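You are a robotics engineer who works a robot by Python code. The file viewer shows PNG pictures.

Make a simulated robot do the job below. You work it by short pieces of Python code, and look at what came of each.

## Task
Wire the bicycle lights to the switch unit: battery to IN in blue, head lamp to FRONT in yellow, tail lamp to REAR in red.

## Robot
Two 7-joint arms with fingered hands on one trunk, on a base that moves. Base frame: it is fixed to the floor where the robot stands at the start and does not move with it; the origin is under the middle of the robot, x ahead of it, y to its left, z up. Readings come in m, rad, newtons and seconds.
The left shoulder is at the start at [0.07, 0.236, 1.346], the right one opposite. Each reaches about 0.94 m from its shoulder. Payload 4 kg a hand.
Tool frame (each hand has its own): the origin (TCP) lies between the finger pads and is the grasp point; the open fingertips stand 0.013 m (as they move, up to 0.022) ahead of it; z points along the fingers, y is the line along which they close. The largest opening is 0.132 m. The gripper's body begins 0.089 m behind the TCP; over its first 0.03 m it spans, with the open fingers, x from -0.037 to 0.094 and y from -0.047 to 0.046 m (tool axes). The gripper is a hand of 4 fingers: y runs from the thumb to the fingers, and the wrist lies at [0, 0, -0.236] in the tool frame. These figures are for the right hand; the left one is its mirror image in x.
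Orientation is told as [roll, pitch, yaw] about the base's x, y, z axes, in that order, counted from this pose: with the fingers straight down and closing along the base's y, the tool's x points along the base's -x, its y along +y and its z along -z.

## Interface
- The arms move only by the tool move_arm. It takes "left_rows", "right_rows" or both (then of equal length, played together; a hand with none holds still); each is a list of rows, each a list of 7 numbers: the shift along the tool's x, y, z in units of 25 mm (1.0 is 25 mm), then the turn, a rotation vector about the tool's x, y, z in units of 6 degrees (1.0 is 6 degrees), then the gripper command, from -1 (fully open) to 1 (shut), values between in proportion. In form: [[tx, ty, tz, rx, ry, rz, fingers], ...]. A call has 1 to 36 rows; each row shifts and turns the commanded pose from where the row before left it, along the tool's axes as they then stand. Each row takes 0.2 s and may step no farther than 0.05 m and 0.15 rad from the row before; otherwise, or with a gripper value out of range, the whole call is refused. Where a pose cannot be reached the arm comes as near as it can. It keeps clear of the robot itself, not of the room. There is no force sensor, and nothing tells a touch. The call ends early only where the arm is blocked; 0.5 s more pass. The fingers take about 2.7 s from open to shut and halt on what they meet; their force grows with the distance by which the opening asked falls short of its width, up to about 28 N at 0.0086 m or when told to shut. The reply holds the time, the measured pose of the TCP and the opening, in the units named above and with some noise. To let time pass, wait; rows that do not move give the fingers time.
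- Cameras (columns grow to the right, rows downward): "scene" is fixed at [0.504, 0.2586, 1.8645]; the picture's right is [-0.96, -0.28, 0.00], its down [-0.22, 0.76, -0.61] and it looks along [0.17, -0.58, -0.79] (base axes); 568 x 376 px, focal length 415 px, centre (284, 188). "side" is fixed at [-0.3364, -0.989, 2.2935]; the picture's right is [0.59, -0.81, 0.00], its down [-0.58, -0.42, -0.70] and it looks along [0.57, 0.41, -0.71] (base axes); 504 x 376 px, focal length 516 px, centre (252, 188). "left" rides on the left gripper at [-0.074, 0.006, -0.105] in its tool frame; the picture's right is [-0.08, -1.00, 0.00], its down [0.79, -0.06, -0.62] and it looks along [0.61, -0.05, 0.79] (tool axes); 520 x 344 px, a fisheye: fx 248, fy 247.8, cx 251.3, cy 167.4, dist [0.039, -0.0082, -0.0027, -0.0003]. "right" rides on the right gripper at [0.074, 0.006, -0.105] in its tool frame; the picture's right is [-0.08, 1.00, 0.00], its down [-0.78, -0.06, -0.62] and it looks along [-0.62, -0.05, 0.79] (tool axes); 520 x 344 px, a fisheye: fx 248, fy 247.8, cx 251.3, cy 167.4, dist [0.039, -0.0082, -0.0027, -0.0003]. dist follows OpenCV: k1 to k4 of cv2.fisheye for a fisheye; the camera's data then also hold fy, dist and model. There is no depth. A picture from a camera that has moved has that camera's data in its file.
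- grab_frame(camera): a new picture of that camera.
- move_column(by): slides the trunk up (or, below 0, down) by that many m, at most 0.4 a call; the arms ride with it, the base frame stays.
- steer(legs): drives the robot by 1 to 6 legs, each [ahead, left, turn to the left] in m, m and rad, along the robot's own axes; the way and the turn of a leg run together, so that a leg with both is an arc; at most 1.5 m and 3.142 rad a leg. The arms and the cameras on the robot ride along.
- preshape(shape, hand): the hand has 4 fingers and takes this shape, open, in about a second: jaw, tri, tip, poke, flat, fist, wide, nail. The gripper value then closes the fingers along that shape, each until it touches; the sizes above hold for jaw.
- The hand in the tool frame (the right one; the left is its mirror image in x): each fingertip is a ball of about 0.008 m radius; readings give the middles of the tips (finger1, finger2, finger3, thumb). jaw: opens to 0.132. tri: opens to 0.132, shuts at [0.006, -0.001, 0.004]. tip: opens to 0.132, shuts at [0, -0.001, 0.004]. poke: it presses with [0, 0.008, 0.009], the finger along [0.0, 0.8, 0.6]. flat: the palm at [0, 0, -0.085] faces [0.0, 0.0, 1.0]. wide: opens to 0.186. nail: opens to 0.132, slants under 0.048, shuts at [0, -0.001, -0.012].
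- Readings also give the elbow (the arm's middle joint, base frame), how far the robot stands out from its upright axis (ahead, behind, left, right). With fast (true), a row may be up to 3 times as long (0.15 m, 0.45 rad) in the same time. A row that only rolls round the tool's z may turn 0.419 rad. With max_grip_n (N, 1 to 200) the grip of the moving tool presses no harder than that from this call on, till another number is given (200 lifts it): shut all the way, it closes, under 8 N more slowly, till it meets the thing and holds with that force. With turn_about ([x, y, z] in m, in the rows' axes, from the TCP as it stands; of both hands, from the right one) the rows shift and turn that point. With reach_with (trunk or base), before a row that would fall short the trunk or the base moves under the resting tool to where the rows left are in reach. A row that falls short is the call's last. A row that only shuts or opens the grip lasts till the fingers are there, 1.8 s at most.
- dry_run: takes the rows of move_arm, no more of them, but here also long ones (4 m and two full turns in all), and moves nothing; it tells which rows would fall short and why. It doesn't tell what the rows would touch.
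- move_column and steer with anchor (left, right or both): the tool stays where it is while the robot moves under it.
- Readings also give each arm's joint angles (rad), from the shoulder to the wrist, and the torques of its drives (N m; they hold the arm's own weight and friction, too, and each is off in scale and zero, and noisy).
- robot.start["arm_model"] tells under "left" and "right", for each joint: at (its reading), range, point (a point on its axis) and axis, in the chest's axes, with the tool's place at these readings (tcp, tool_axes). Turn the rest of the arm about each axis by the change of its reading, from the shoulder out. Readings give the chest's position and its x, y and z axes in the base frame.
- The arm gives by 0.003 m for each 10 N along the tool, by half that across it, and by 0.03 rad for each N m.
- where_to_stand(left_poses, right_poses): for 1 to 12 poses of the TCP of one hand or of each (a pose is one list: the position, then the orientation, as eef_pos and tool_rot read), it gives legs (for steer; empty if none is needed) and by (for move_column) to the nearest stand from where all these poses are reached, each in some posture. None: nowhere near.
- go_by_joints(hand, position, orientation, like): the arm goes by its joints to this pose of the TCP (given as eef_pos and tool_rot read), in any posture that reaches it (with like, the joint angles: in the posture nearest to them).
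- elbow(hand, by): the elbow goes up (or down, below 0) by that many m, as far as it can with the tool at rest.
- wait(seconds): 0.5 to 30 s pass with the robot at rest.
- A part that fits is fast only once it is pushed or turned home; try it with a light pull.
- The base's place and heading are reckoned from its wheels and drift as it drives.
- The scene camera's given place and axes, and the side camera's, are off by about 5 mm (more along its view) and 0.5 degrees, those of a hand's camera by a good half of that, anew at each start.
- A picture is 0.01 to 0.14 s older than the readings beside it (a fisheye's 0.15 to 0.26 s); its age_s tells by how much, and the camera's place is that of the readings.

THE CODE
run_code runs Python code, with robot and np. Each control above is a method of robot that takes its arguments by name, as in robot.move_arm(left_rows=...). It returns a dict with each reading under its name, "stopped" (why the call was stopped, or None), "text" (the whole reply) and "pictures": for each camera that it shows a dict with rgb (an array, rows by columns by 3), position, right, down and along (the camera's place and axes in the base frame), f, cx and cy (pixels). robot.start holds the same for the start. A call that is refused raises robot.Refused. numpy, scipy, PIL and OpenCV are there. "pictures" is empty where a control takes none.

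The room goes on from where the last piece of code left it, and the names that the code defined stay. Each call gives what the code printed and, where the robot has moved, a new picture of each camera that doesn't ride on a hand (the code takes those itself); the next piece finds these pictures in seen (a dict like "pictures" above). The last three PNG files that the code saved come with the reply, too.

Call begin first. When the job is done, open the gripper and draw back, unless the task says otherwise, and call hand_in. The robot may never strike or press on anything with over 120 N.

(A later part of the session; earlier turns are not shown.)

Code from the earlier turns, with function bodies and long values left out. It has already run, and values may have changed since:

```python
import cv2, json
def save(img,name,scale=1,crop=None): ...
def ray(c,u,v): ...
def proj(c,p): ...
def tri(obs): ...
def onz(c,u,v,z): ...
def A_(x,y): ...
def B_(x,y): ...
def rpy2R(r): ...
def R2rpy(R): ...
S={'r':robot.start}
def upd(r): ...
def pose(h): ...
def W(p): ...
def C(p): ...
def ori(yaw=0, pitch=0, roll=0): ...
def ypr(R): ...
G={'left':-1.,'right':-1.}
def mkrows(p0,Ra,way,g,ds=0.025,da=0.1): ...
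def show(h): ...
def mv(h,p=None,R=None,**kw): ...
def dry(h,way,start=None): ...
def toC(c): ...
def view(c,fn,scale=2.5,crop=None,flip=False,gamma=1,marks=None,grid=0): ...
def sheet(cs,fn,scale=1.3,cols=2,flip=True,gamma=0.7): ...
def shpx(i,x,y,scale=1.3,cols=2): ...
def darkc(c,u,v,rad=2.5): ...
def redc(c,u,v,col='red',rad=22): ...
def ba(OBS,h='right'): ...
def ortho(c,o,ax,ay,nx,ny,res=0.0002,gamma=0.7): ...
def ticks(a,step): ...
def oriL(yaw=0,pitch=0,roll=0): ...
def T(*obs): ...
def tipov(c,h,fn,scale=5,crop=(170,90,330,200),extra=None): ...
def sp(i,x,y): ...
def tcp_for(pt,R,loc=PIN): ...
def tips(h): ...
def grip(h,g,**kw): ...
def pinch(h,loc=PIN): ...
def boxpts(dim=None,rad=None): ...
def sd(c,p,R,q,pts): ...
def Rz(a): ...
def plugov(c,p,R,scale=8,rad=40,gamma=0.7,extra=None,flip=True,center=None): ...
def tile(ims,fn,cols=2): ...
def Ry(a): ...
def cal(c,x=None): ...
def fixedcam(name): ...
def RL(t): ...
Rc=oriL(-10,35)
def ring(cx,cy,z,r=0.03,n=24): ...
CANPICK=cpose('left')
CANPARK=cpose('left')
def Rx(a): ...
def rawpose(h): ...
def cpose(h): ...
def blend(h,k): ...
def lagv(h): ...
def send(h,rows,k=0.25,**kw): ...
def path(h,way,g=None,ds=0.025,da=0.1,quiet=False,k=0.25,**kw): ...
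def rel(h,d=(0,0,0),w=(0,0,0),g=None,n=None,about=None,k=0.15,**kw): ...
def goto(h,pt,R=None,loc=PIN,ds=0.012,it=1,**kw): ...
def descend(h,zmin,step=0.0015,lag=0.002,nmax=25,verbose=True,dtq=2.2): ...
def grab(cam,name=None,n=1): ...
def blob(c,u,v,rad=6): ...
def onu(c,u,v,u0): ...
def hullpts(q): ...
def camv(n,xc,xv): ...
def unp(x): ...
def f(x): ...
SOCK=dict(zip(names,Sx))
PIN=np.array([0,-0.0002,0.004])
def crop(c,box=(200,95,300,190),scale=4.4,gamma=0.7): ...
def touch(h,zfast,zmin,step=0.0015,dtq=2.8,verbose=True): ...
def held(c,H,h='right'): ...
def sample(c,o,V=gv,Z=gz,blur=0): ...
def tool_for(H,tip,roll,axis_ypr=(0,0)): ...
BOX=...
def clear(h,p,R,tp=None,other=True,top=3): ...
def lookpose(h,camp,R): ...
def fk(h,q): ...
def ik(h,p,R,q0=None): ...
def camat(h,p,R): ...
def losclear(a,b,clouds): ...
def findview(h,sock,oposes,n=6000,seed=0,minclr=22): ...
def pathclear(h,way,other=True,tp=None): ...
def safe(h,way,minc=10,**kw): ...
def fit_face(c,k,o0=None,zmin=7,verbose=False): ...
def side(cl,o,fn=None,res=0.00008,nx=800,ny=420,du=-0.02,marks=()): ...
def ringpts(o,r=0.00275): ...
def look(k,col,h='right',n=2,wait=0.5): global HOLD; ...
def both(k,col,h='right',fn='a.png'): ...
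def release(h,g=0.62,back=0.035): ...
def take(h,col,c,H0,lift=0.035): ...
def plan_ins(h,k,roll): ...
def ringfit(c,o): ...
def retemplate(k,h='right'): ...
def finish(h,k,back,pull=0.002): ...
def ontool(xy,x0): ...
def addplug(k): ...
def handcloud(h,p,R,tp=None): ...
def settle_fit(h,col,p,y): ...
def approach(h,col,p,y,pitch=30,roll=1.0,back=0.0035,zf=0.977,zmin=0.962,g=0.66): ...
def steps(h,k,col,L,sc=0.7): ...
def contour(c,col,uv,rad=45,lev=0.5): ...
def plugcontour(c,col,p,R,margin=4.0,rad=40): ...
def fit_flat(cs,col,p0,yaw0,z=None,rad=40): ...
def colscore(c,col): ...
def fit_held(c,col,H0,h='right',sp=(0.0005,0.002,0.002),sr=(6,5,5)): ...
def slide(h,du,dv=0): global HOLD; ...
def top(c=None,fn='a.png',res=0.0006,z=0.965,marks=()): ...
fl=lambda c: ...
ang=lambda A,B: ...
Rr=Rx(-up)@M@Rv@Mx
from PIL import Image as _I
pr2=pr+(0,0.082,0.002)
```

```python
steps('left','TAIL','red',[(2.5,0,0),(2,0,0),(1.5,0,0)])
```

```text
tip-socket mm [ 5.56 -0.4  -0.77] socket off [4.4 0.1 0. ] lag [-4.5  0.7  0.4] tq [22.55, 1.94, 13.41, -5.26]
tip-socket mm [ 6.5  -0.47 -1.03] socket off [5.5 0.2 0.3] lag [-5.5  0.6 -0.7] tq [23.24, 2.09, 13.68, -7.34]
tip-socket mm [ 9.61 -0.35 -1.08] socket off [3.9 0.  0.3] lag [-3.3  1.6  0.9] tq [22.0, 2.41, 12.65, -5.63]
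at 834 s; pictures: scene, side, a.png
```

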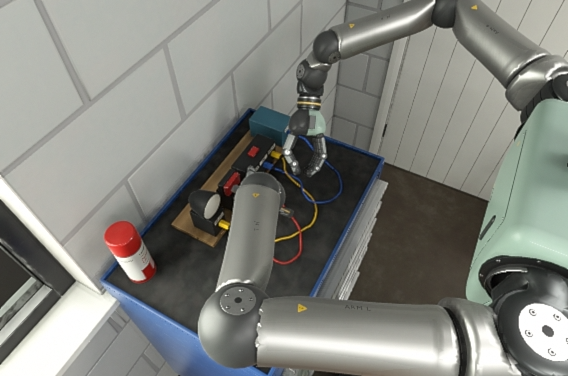

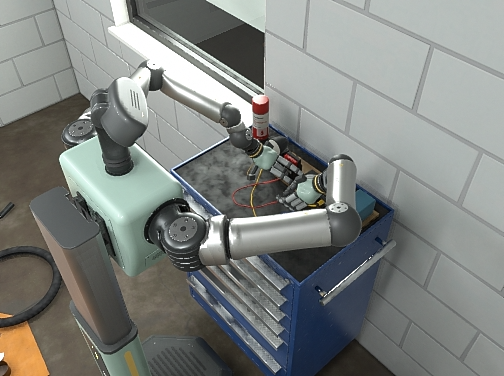

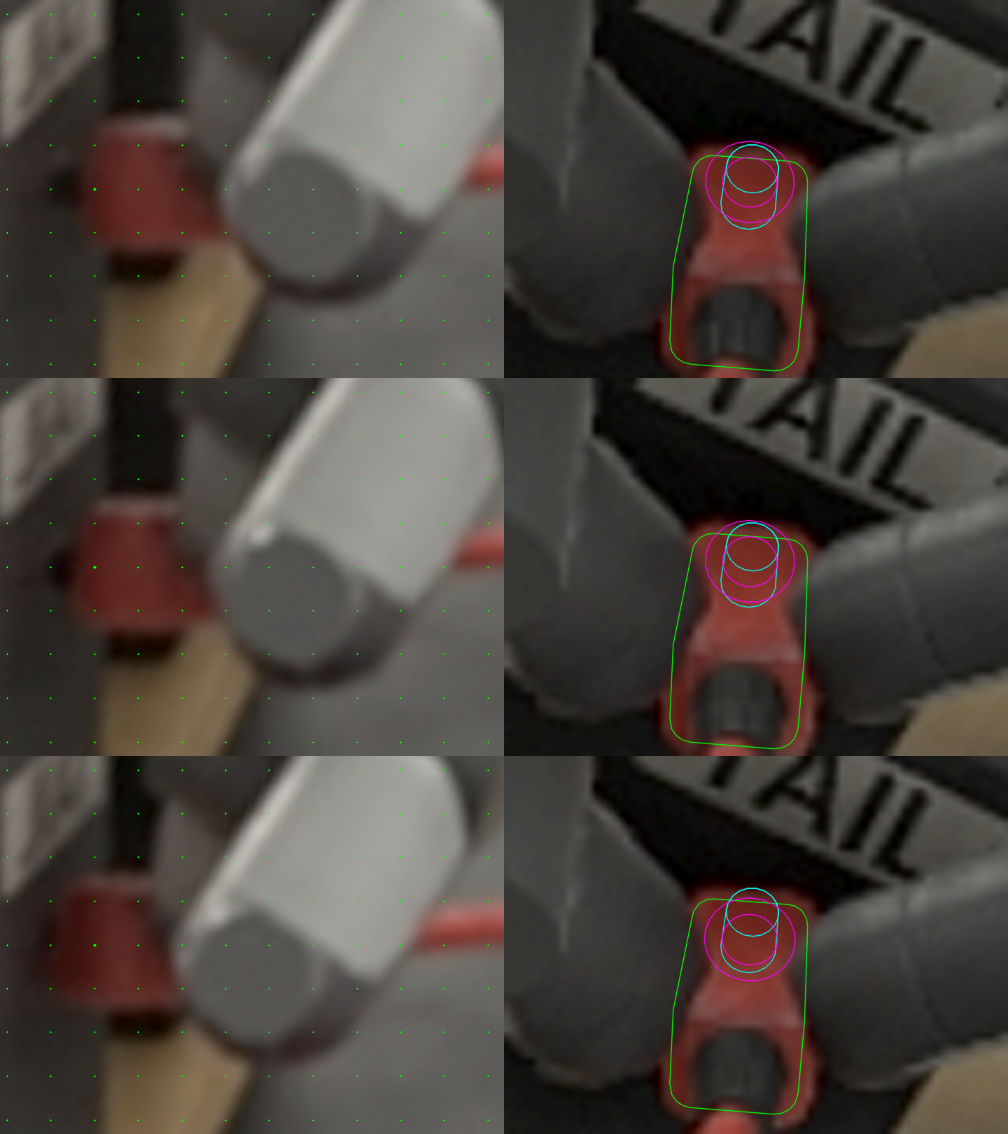

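```python
h='left';k='TAIL';o='right'
rel(h,(0.001,0,0),k=0);look(k,'red',h)
rel(h,(-0.0062,0,0),n=4,k=0);upd(robot.wait(seconds=0.5));print('neutral',lagv(h).round(1),S['r'][h+'_joint torques'][:4])
rel(h,(-0.0025,0,0),n=2,k=0);upd(robot.wait(seconds=0.5));print('pull',lagv(h).round(1),S['r'][h+'_joint torques'][:4])
a=side(grab(o,n=2),SOCK[k],res=0.0001,nx=640,ny=450)
rel(h,(0.0025,0,0),k=0);release(h,g=0.68);upd(robot.wait(seconds=1))
b=side(grab(o,n=2),SOCK[k],res=0.0001,nx=640,ny=450);tile([a,b],'a.png')
view(grab(h,n=2),'b.png',2.5,flip=True,gamma=0.7)
addplug('TAIL')
```

```text
tip-socket mm [ 9.77 -0.31 -0.69] socket off [ 4.7 -0.  -0.1] lag [-4.1  1.6  1.3] tq [22.17, 1.51, 12.92, -5.97]
neutral [-0.2  0.8  0.3] [19.72, -0.21, 11.99, 0.71]
pull [ 2.   0.9 -0.1] [18.25, -0.2, 11.63, 3.91]
at 844 s; pictures: scene, side, a.png, b.png
```

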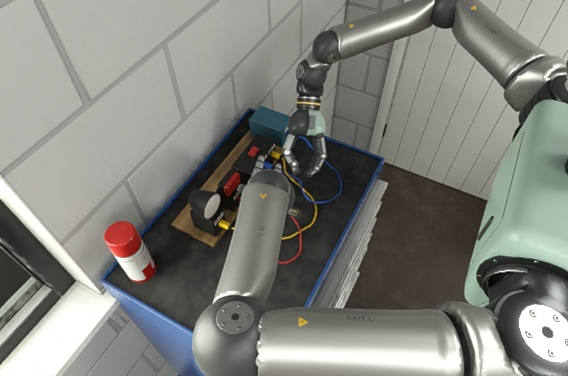

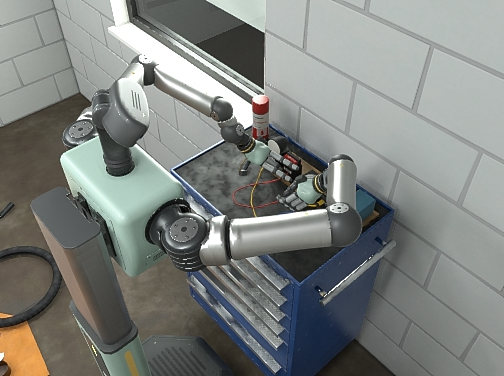

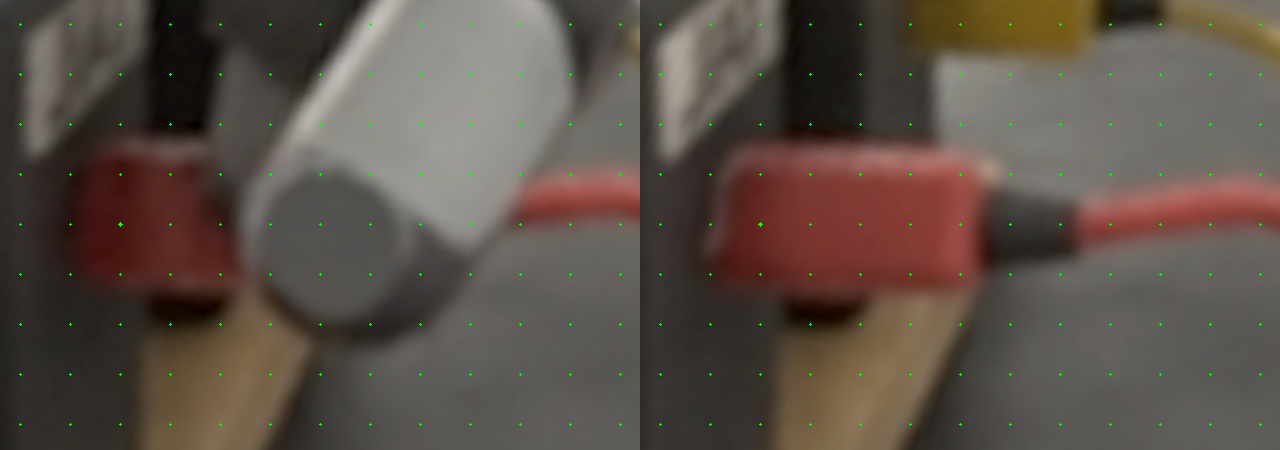

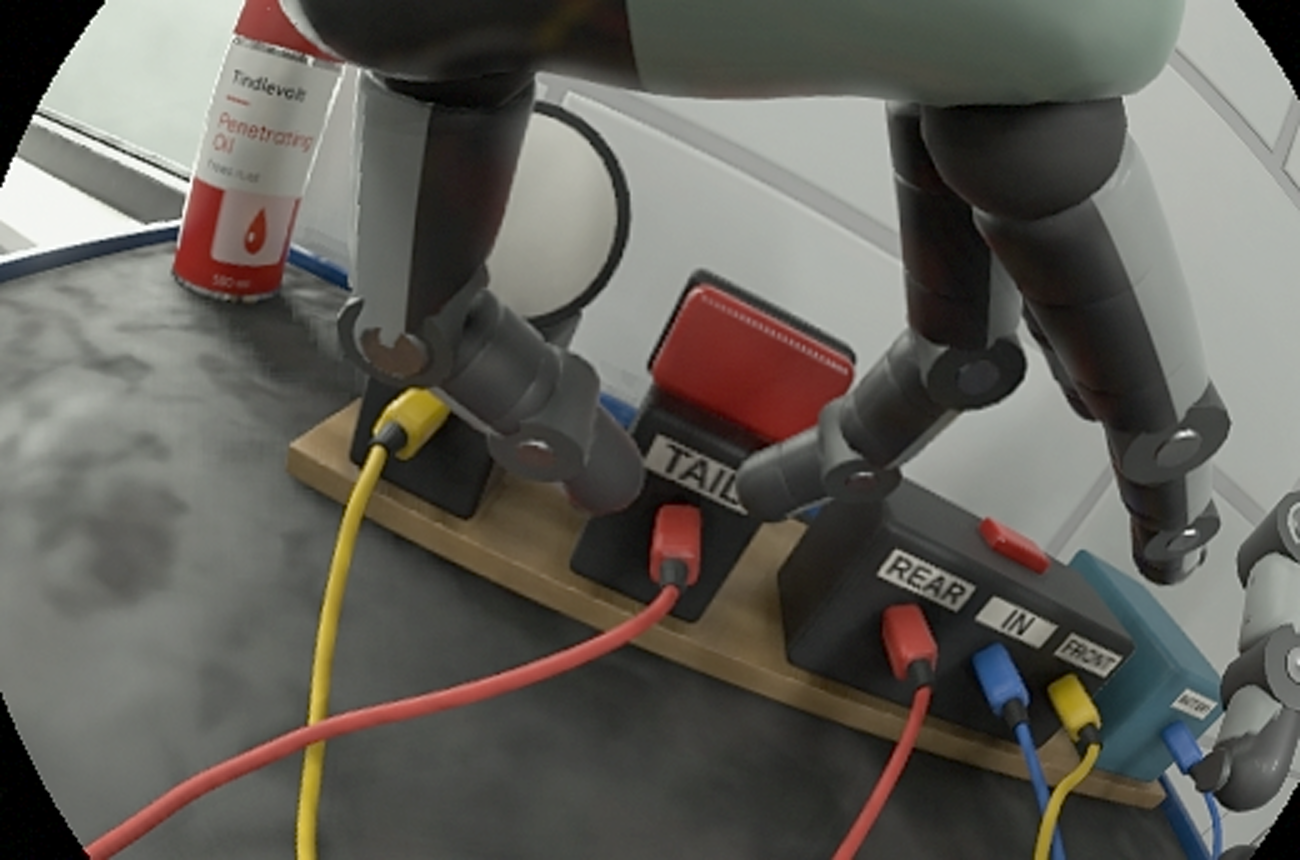

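```python
safe('right',[(pr2+(-0.01,-0.09,0.05),Rr),((0.69,-0.45,1.18),ori(70,35))],minc=10,ds=0.015)
Pn,Rn=cpose('left')
safe('left',[(Pn+(-0.04,0.02,0.045),Rn),(np.array((0.70,0.05,1.12)),oriL(-5,30,-8)),((0.70,0.32,1.19),oriL(-35,25))],minc=10,ds=0.02)
top()
```

```text
{'hand': 22.4, 'cabIN': 57.4, 'bat': 62.2, 'cabFRONT': 62.4} every row is in reach
right p [ 0.6893 -0.4503  1.1796] ypr [69.9 35.  -0. ] gap 0.0099 q [2.061, 1.354, -1.834, 1.93, -1.196, 0.511, -0.482] elb [ 0.348 -0.711  1.388]
   err mm [-0.7 -0.3 -0.4] lag [-2.1 -1.  -1.2]
{'plugTAIL': 28.1, 'cabTAIL': 30.0, 'plugHEAD': 34.9, 'cabHEAD': 35.2} every row is in reach
left p [0.7003 0.3201 1.19  ] ypr [145.  -24.9  -0. ] gap 0.0214 q [2.101, 1.426, -1.756, 1.731, -1.473, 0.253, -0.257] elb [0.322 0.432 1.382]
   err mm [0.3 0.1 0. ] lag [1.  0.2 0.1]
at 855 s; pictures: scene, side, a.png
```

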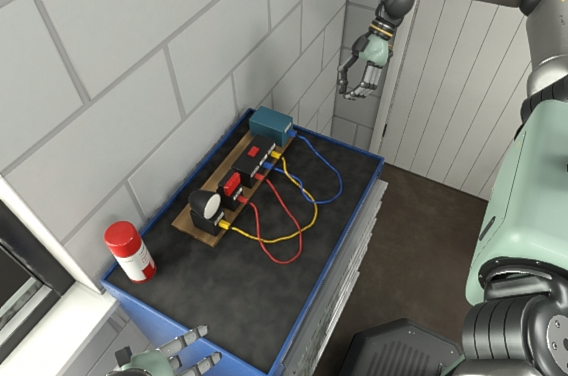

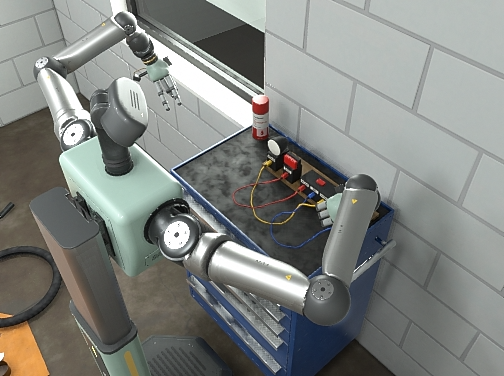

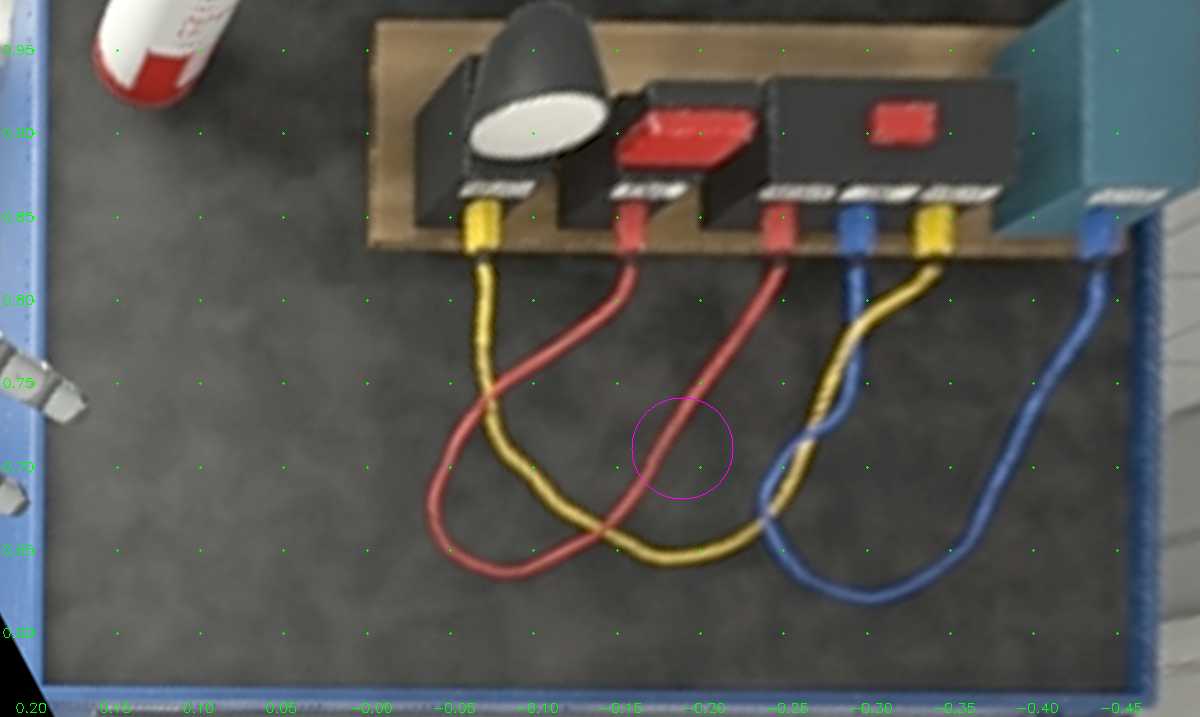

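```python
upd(robot.preshape(shape='tip',hand='right'));G['right']=-1;grip('right',0.74);upd(robot.wait(seconds=0.5))
print(S['r']['right_fingertips'])
R=ori(58,12,3)
st=np.array((0.703,-0.208,0.995))
ok=safe('right',[((0.69,-0.28,1.12),ori(60,20)),(tcp_for(st+(0,0,0.05),R,PIN),R),(tcp_for(st,R,PIN),R)],minc=8,ds=0.015)
print(clear('right',tcp_for(np.array((0.737,-0.148,0.971)),R,PIN),R,top=5))
c=grab('right',n=2);view(c,'b.png',2,flip=True,gamma=0.7)
```

```text
[[0.0237, 0.1026, -0.0112], [-0.0003, 0.0159, 0.0048], [-0.023, 0.1013, -0.0114], [-0.0001, -0.0186, 0.0032]]
{'cabREAR': 23.2, 'table': 23.4, 'cabIN': 28.6, 'plugREAR': 53.6} every row is in reach
right p [ 0.7028 -0.2092  0.999 ] ypr [58.1 12.   3. ] gap 0.0174 q [1.758, 0.501, -1.958, 1.826, -1.026, 0.07, 0.302] elb [ 0.564 -0.521  1.396]
   err mm [ 0.3 -0.5  0.1] lag [ 0.8 -1.5  0.2]
{'table': -0.6, 'cabTAIL': 16.2, 'cabREAR': 18.3, 'plugREAR': 28.2, 'plugTAIL': 33.4}
at 866 s; pictures: scene, side, b.png
```

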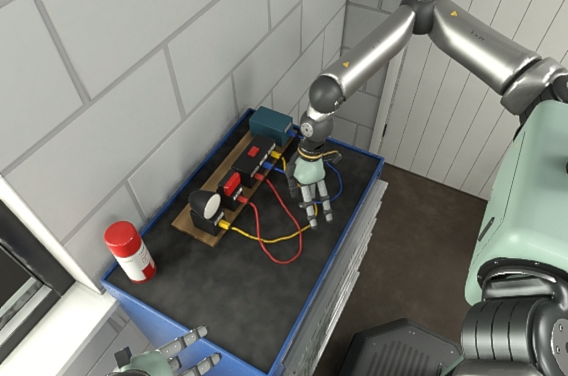

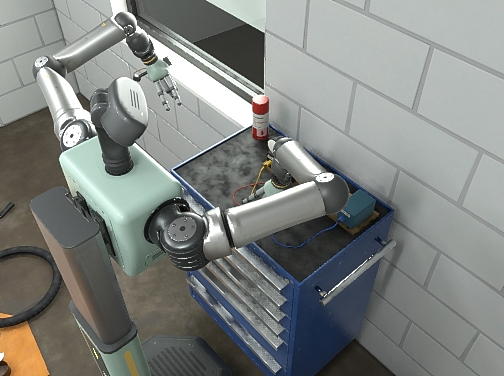

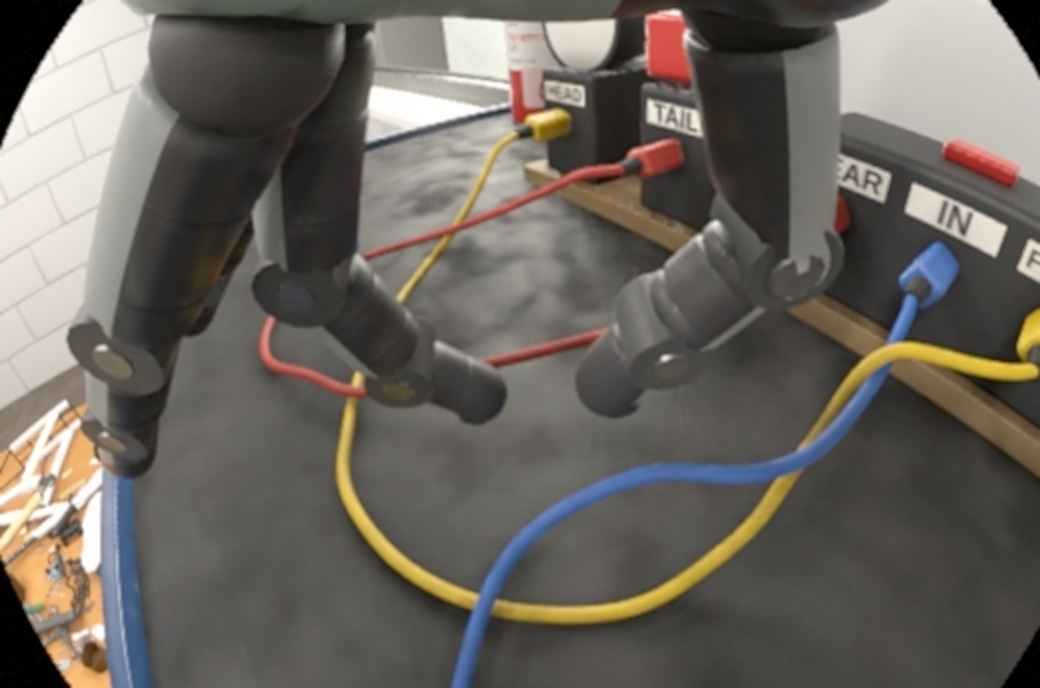

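```python
goto('right',np.array((0.707,-0.201,0.990)),R)
touch('right',0.976,0.9712)
rel('right',(0,0,0.0007),k=0)
ims=[fl(grab('right',n=1))]
for i in range(3):
    rel('right',(0.0095,0.019,0),n=4,k=0);print(pinch('right'),lagv('right').round(1),S['r']['right_joint torques'][:2]);ims.append(fl(grab('right',n=1)))
tile(ims,'a.png',2)
```

```text
z 0.9745 lag 0.8 dq -1.0 | z 0.9730 lag 0.2 dq -0.3 | z 0.9715 lag 1.1 dq -0.1 | z 0.9700 lag 2.3 dq -1.2
[ 0.7165 -0.1824  0.9707] [ 0.7 -0.2  1.5] [28.12, 0.36]
[ 0.726  -0.1634  0.9707] [-1.1 -0.   1.9] [26.44, -1.03]
[ 0.7355 -0.1444  0.9707] [-1.   0.5  1.9] [29.15, 0.11]
at 874 s; pictures: scene, side, a.png
```

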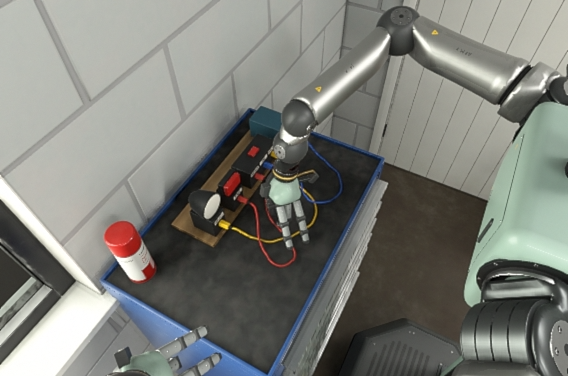

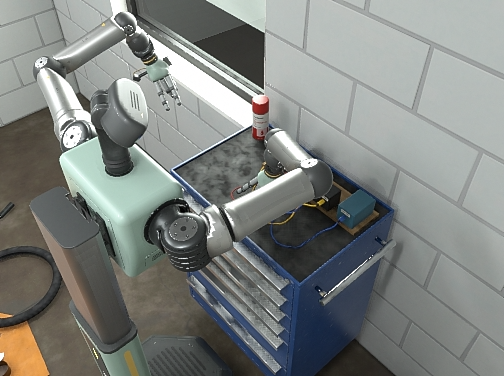

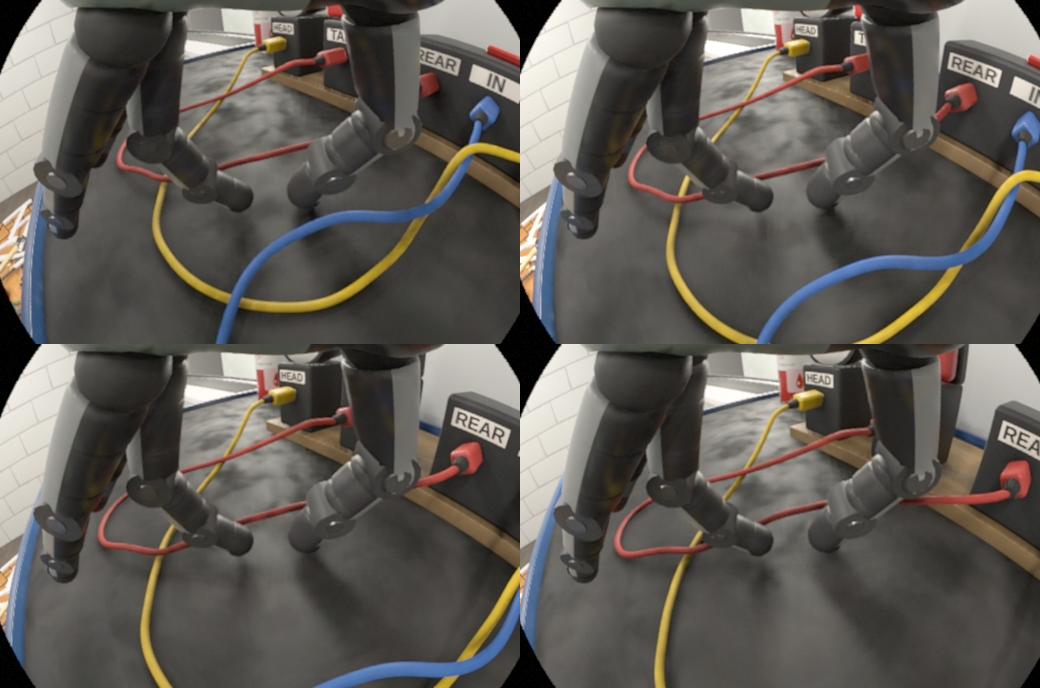

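```python
rel('right',(0,0,0.002),k=0);rel('right',(-0.016,-0.032,0.004),n=5,k=0);rel('right',(-0.008,-0.005,0.06),n=5,k=0.2)
safe('right',[((0.70,-0.25,1.11),ori(55,15)),((0.69,-0.47,1.19),ori(30,25))],minc=10)
top()
```

```text
{'cabREAR': 42.0, 'cabIN': 62.6, 'cabTAIL': 64.5, 'plugREAR': 64.5} every row is in reach
right p [ 0.6899 -0.4704  1.1899] ypr [30.  24.9  0.1] gap 0.0164 q [2.155, 1.309, -1.799, 2.108, -1.363, 0.18, 0.33] elb [ 0.357 -0.709  1.406]
   err mm [-0.1 -0.4 -0.1] lag [-0.3 -1.2 -0.2]
at 880 s; pictures: scene, side, a.png
```

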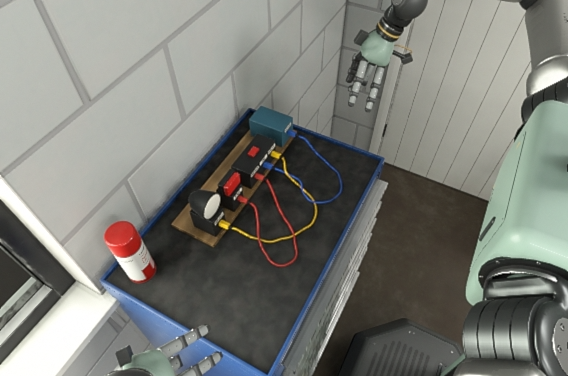

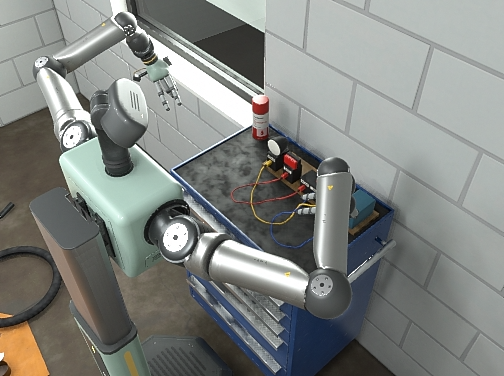

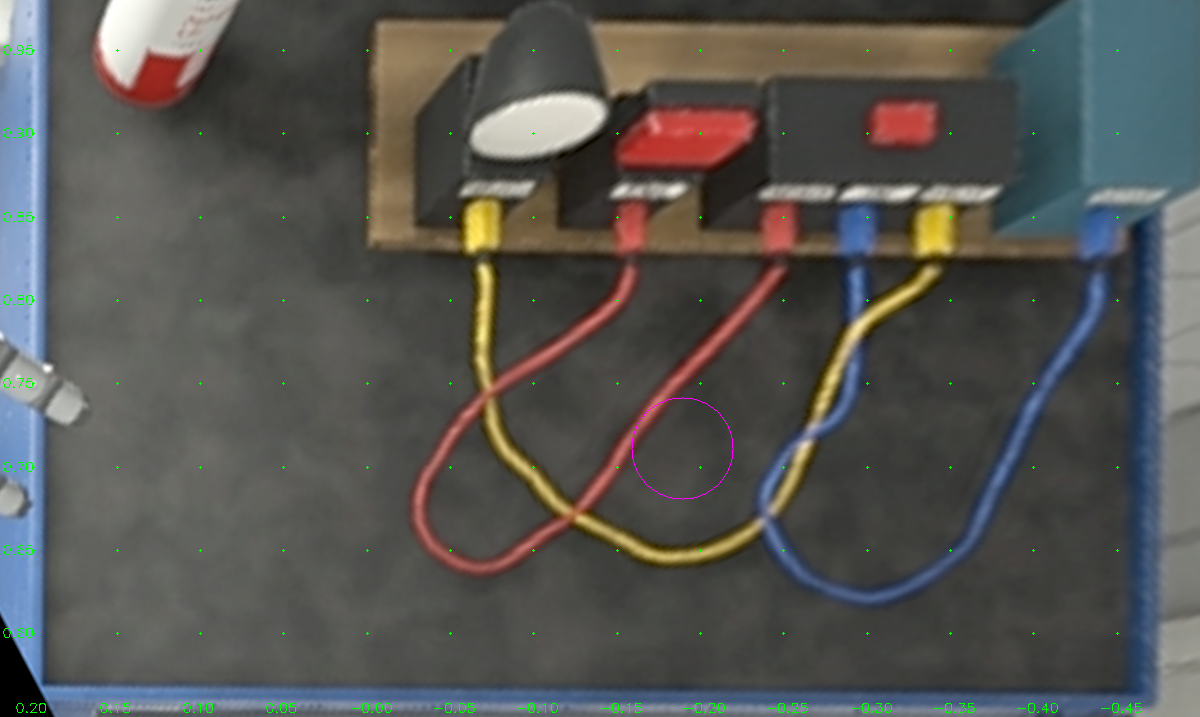

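```python
upd(robot.preshape(shape='jaw',hand='left'));G['left']=-1;grip('left',-0.15);upd(robot.wait(seconds=0.5))
print(S['r']['left_fingertips'],CANPARK,CANPICK,ypr(Rc))
ok=safe('left',[((0.78,0.20,1.19),Rc),((0.84,0.15,1.17),Rc)],minc=10,ds=0.02)
c=grab('left',n=2)
cc=cal(c)
def circ(u,v,z,r=0.031):return np.array([[u+r*np.cos(a),v+r*np.sin(a),z] for a in np.linspace(0,2*np.pi,48)])
def drawc(c,Ls,fn,scale=2):
    cc=cal(c);im=cv2.resize((255*(np.clip(c['rgb'],0,255)/255)**.7).astype(np.uint8),None,fx=scale,fy=scale,interpolation=cv2.INTER_CUBIC)
    for L in Ls:
        uv=(proj(cc,L)+0.5)*scale-0.5;cv2.polylines(im,[uv.round().astype(np.int32)],False,(0,255,0),1)
    if c.get('cam') in('left','right'):im=im[::-1,::-1]
    _I.fromarray(np.ascontiguousarray(im)).save(fn)
drawc(c,[circ(0.9475,0.1325,0.962),circ(0.9475,0.1325,1.135)],'a.png')
```

```text
[[-0.0228, 0.0459, 0.0048], [0.0002, 0.0454, 0.0048], [0.0228, 0.0464, 0.0045], [0.0003, -0.0478, 0.0036]] (array([0.9413, 0.1325, 1.0676]), array([[ 0.8056, -0.1659,  0.5687],
       [-0.138 , -0.9861, -0.0923],
       [ 0.5761, -0.0041, -0.8173]])) (array([ 0.7071, -0.1884,  1.0673]), array([[ 0.8092, -0.174 ,  0.5612],
       [-0.1411, -0.9847, -0.1019],
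       [ 0.5704,  0.0033, -0.8214]])) [170. -35.   0.]
{'can': 64.2, 'headlamp': 130.6, 'head': 165.3, 'wall': 168.6} every row is in reach
left p [0.8403 0.1502 1.1702] ypr [170. -35.   0.] gap 0.0758 q [1.995, 1.004, -1.862, 1.831, -1.086, -0.134, 0.642] elb [0.449 0.367 1.424]
   err mm [0.3 0.2 0.2] lag [0.9 0.7 0.6]
at 887 s; pictures: scene, side, a.png
```

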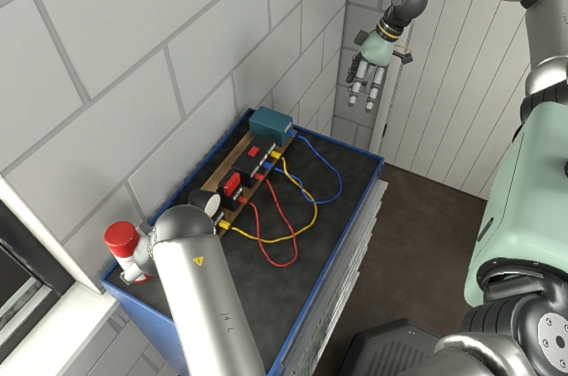

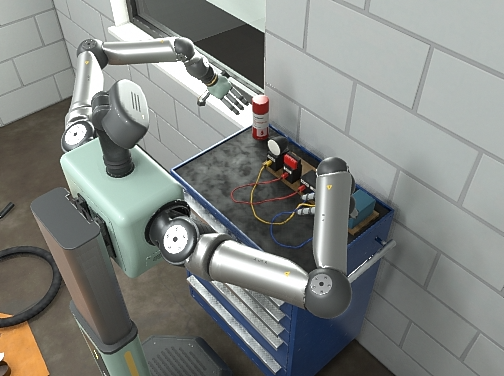

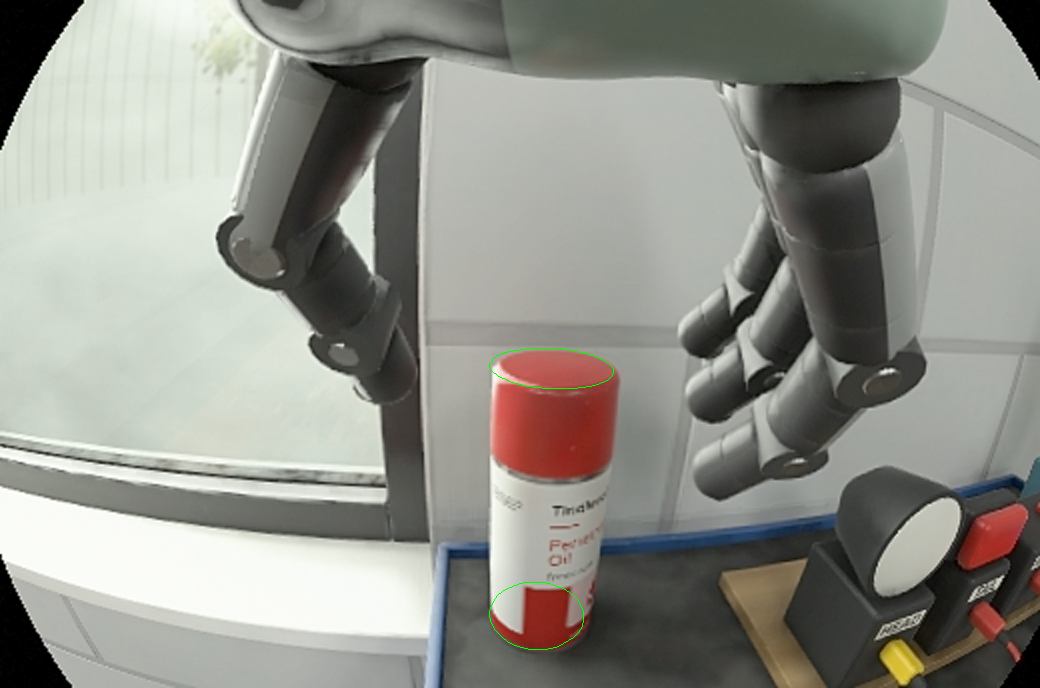

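```python
grip('left',-0.3)
canbox=BOX.pop('can')
ok=safe('left',[((0.91,0.138,1.11),Rc),((0.9428,0.132,1.0665),Rc)],minc=10,ds=0.01)
c=grab('left',n=2);drawc(c,[circ(0.9475,0.1315,0.962),circ(0.9475,0.1315,1.066),circ(0.9475,0.1315,1.135)],'a.png')
print(tips('left'),lagv('left'))
```

```text
{'wall': 66.2, 'table': 79.1, 'headlamp': 91.0, 'head': 99.5} every row is in reach
left p [0.9429 0.1324 1.0665] ypr [170. -35.   0.] gap 0.0839 q [1.754, 0.745, -1.941, 1.403, -0.806, -0.12, 0.49] elb [0.525 0.308 1.384]
   err mm [0.1 0.4 0. ] lag [ 0.4  1.3 -0. ]
[[0.9184 0.0848 1.0496]
 [0.9367 0.0816 1.0619]
 [0.9551 0.0786 1.075 ]
 [0.9545 0.1833 1.0637]] [ 0.3524  1.3302 -0.    ]
at 892 s; pictures: scene, side, a.png
```

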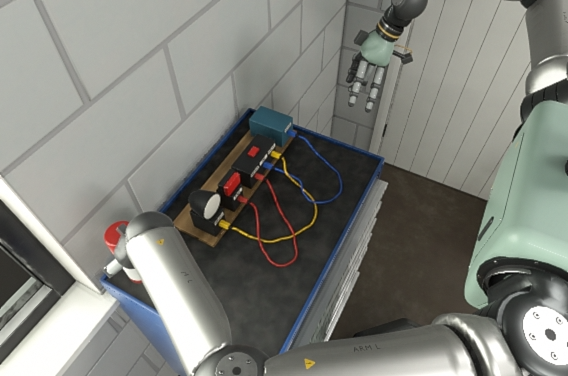

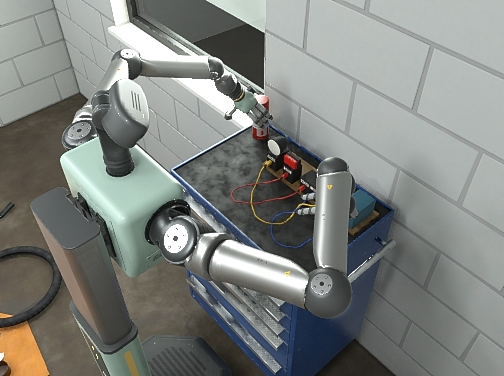

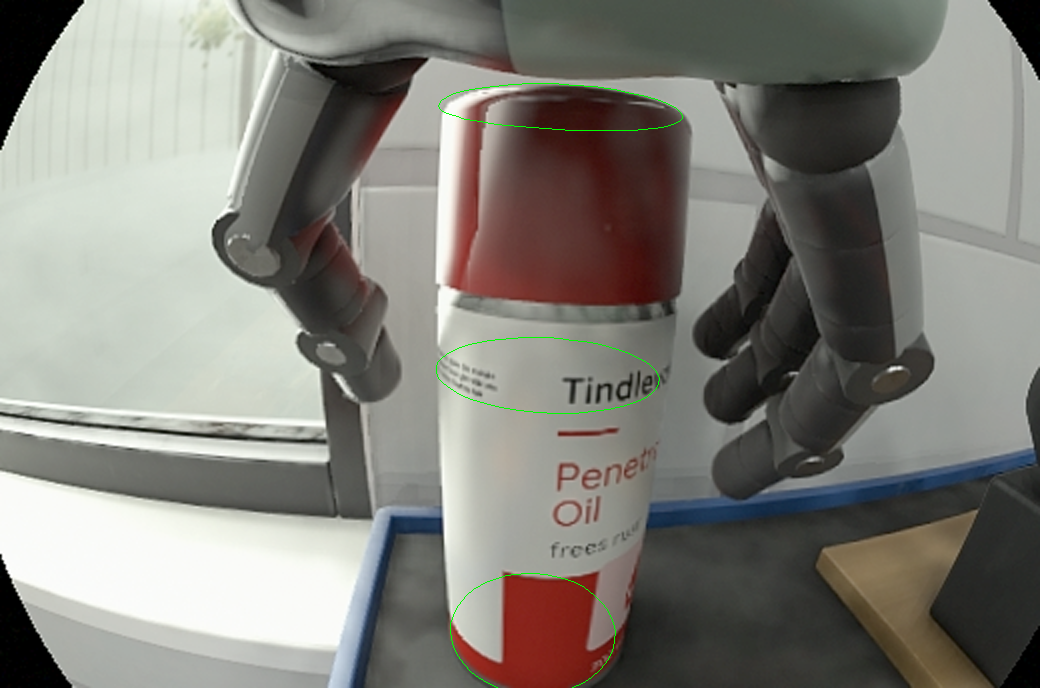

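```python
grip('left',0.02,max_grip_n=20);upd(robot.wait(seconds=0.5))
grip('left',0.4,max_grip_n=20);upd(robot.wait(seconds=1.0));print(S['r']['left_finger_gap'],S['r']['left_fingertips'],lagv('left'))
c0=grab('left',n=2);Pg=cpose('left')[0].copy()
rel('left',(0,0,0.012),n=4,k=0);upd(robot.wait(seconds=0.5));c1=grab('left',n=1)
rel('left',(-0.005,0,0.033),n=5,k=0);upd(robot.wait(seconds=0.7));print(S['r']['left_finger_gap'],lagv('left'))
c2=grab('left',n=2);tile([fl(c0),fl(c1),fl(c2),fl(c2)],'a.png',2)
```

```text
0.0559 [[-0.0226, 0.0315, 0.0045], [0.0003, 0.0395, 0.0049], [0.0229, 0.0364, 0.0053], [0.0003, -0.0364, 0.0035]] [ 0.1915  1.6024 -0.1   ]
0.0558 [-2.1603 -1.3097  1.3   ]
at 900 s; pictures: scene, side, a.png
```

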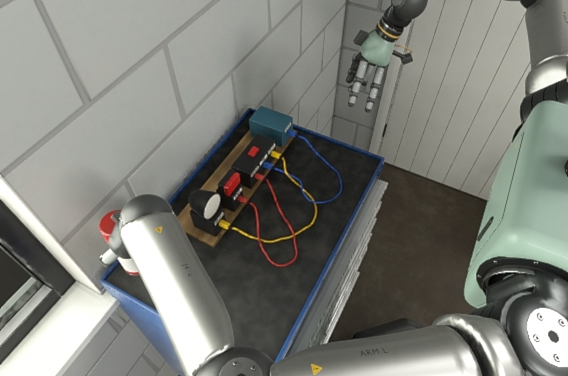

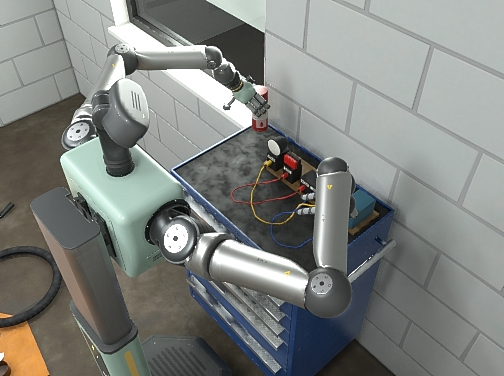

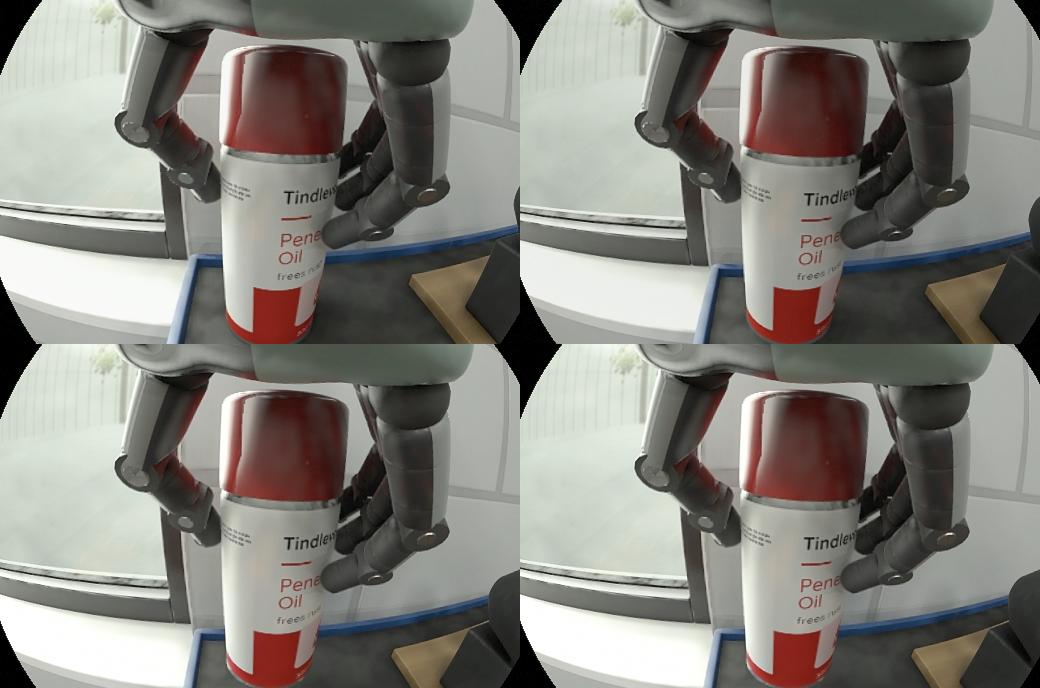

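```python
ok=safe('left',[((0.85,0.135,1.13),Rc),((0.705,0.11,1.14),Rc),((0.70,-0.05,1.14),Rc),((0.704,-0.192,1.135),Rc)],minc=10,ds=0.012)
print(S['r']['left_finger_gap'])
Rw=ori(85,35)
ok=safe('right',[((0.69,-0.40,1.10),ori(70,30)),((0.70,-0.37,1.04),Rw)],minc=12,ds=0.015)
Ls=[circ(0.711,-0.189,0.962),circ(0.708,-0.193,0.962,0.032)]
drawc(grab('left',n=2),Ls[1:],'a.png');drawc(grab('right',n=2),Ls[1:],'b.png')
```

```text
{'wall': 75.8, 'headlamp': 100.8, 'hand': 118.8, 'cabTAIL': 121.6} every row is in reach
left p [ 0.704  -0.1921  1.1351] ypr [170. -35.   0.] gap 0.0551 q [2.072, 0.103, -1.864, 2.028, -1.243, -0.262, 1.745] elb [0.563 0.097 1.504]
   err mm [-0.  -0.1  0.1] lag [-0.1 -0.2  0.4]
0.0551
{'cabBAT': 42.1, 'table': 65.0, 'plugBAT': 65.9, 'cabFRONT': 68.0} every row is in reach
right p [ 0.6999 -0.3698  1.04  ] ypr [85. 35.  0.] gap 0.0164 q [1.798, 1.114, -2.012, 1.852, -0.84, 0.435, -0.649] elb [ 0.431 -0.679  1.373]
   err mm [-0.1  0.2 -0. ] lag [-0.4  0.7 -0.1]
at 914 s; pictures: scene, side, a.png, b.png
```

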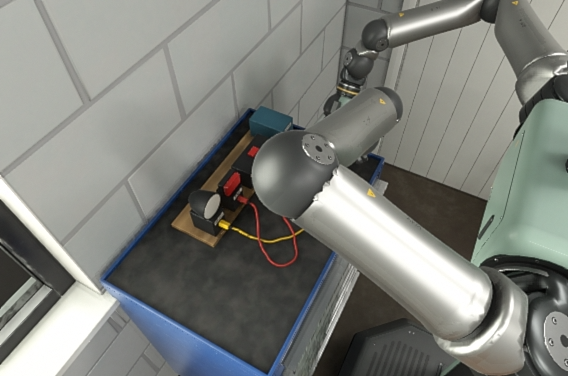

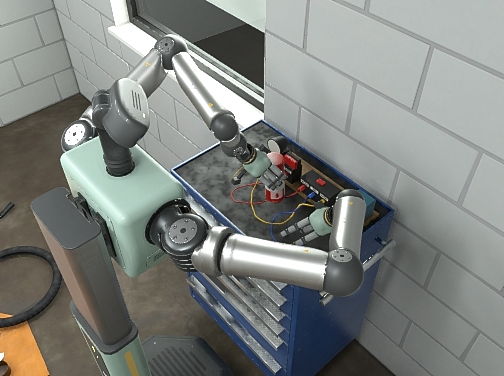

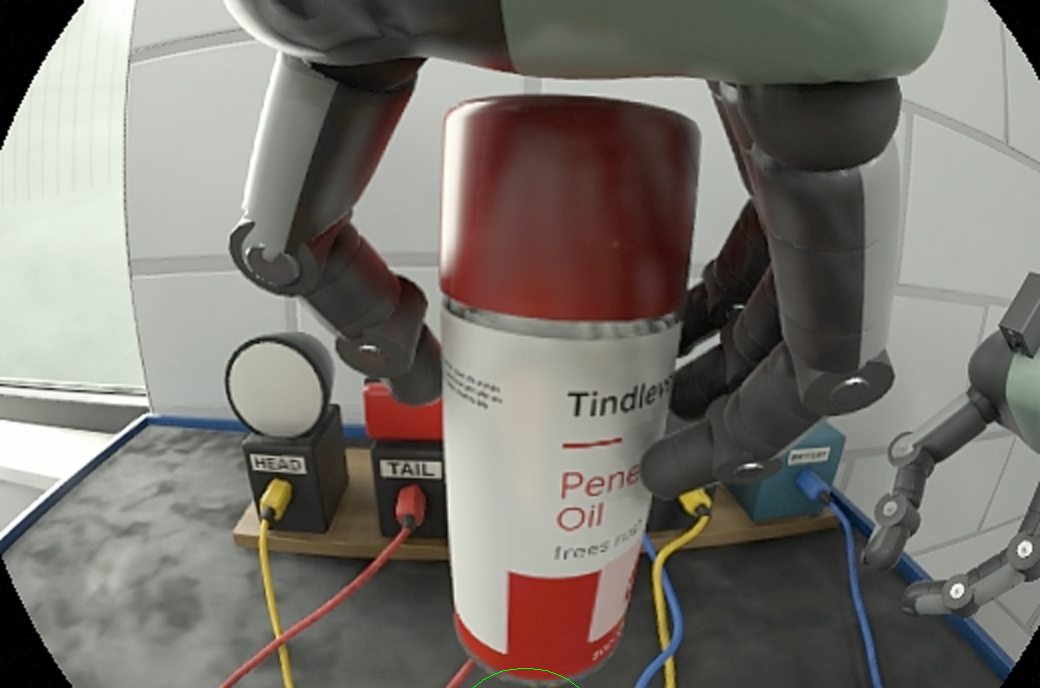

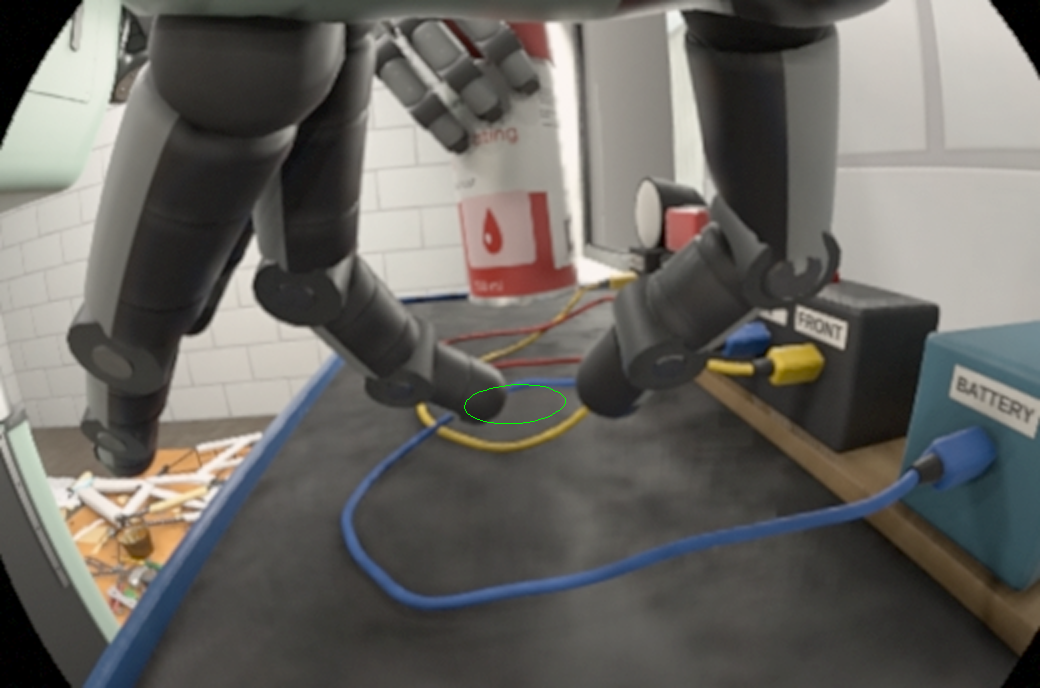

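```python
safe('right',[((0.70,-0.385,1.065),ori(85,42))],minc=12,ds=0.015)
grip('right',0.1);upd(robot.wait(seconds=0.6))
def cyl(c,base,ax,r=0.0325,hh=0.173):
    ax=np.array(ax,float);ax/=np.linalg.norm(ax);e1=np.cross(ax,(0,1,0));e1/=np.linalg.norm(e1);e2=np.cross(ax,e1)
    a=np.linspace(0,2*np.pi,48);ring=np.outer(np.cos(a),e1)*r+np.outer(np.sin(a),e2)*r
    d=cal(c)['position']-base;d-=ax*(d@ax);D=np.linalg.norm(d);d/=D;s=np.cross(ax,d);ca=r/D;sa=np.sqrt(1-ca*ca)
    t=np.linspace(0,hh,20)[:,None]*ax
    return [base+ring,base+ring+ax*hh,base+t+r*(ca*d+sa*s),base+t+r*(ca*d-sa*s)]
cr=grab('right',n=2);cl=grab('left',n=2)
Pn=cpose('left')[0];ctr=Pn+(0.004,-0.0008,0)
def model(c,tu,tv,du=0,dv=0,dz=0):
    ax=np.array([-np.tan(np.radians(tu)),np.tan(np.radians(tv)),1]);ax/=np.linalg.norm(ax)
    return cyl(c,cpose('left')[0]+(0.004+du,-0.0008+dv,dz)-ax*0.1045,ax)
drawc(cr,model(cr,0,0),'b.png',3);drawc(cl,model(cl,0,0),'a.png',2)
```

```text
{'cabBAT': 43.3, 'plugBAT': 66.8, 'table': 66.9, 'cabFRONT': 69.5} every row is in reach
right p [ 0.6999 -0.3844  1.0648] ypr [85. 42.  0.] gap 0.0164 q [1.798, 1.196, -1.986, 1.827, -0.815, 0.555, -0.702] elb [ 0.405 -0.692  1.369]
   err mm [-0.1  0.6 -0.2] lag [-0.3  1.8 -0.6]
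at 917 s; pictures: scene, side, b.png, a.png
```

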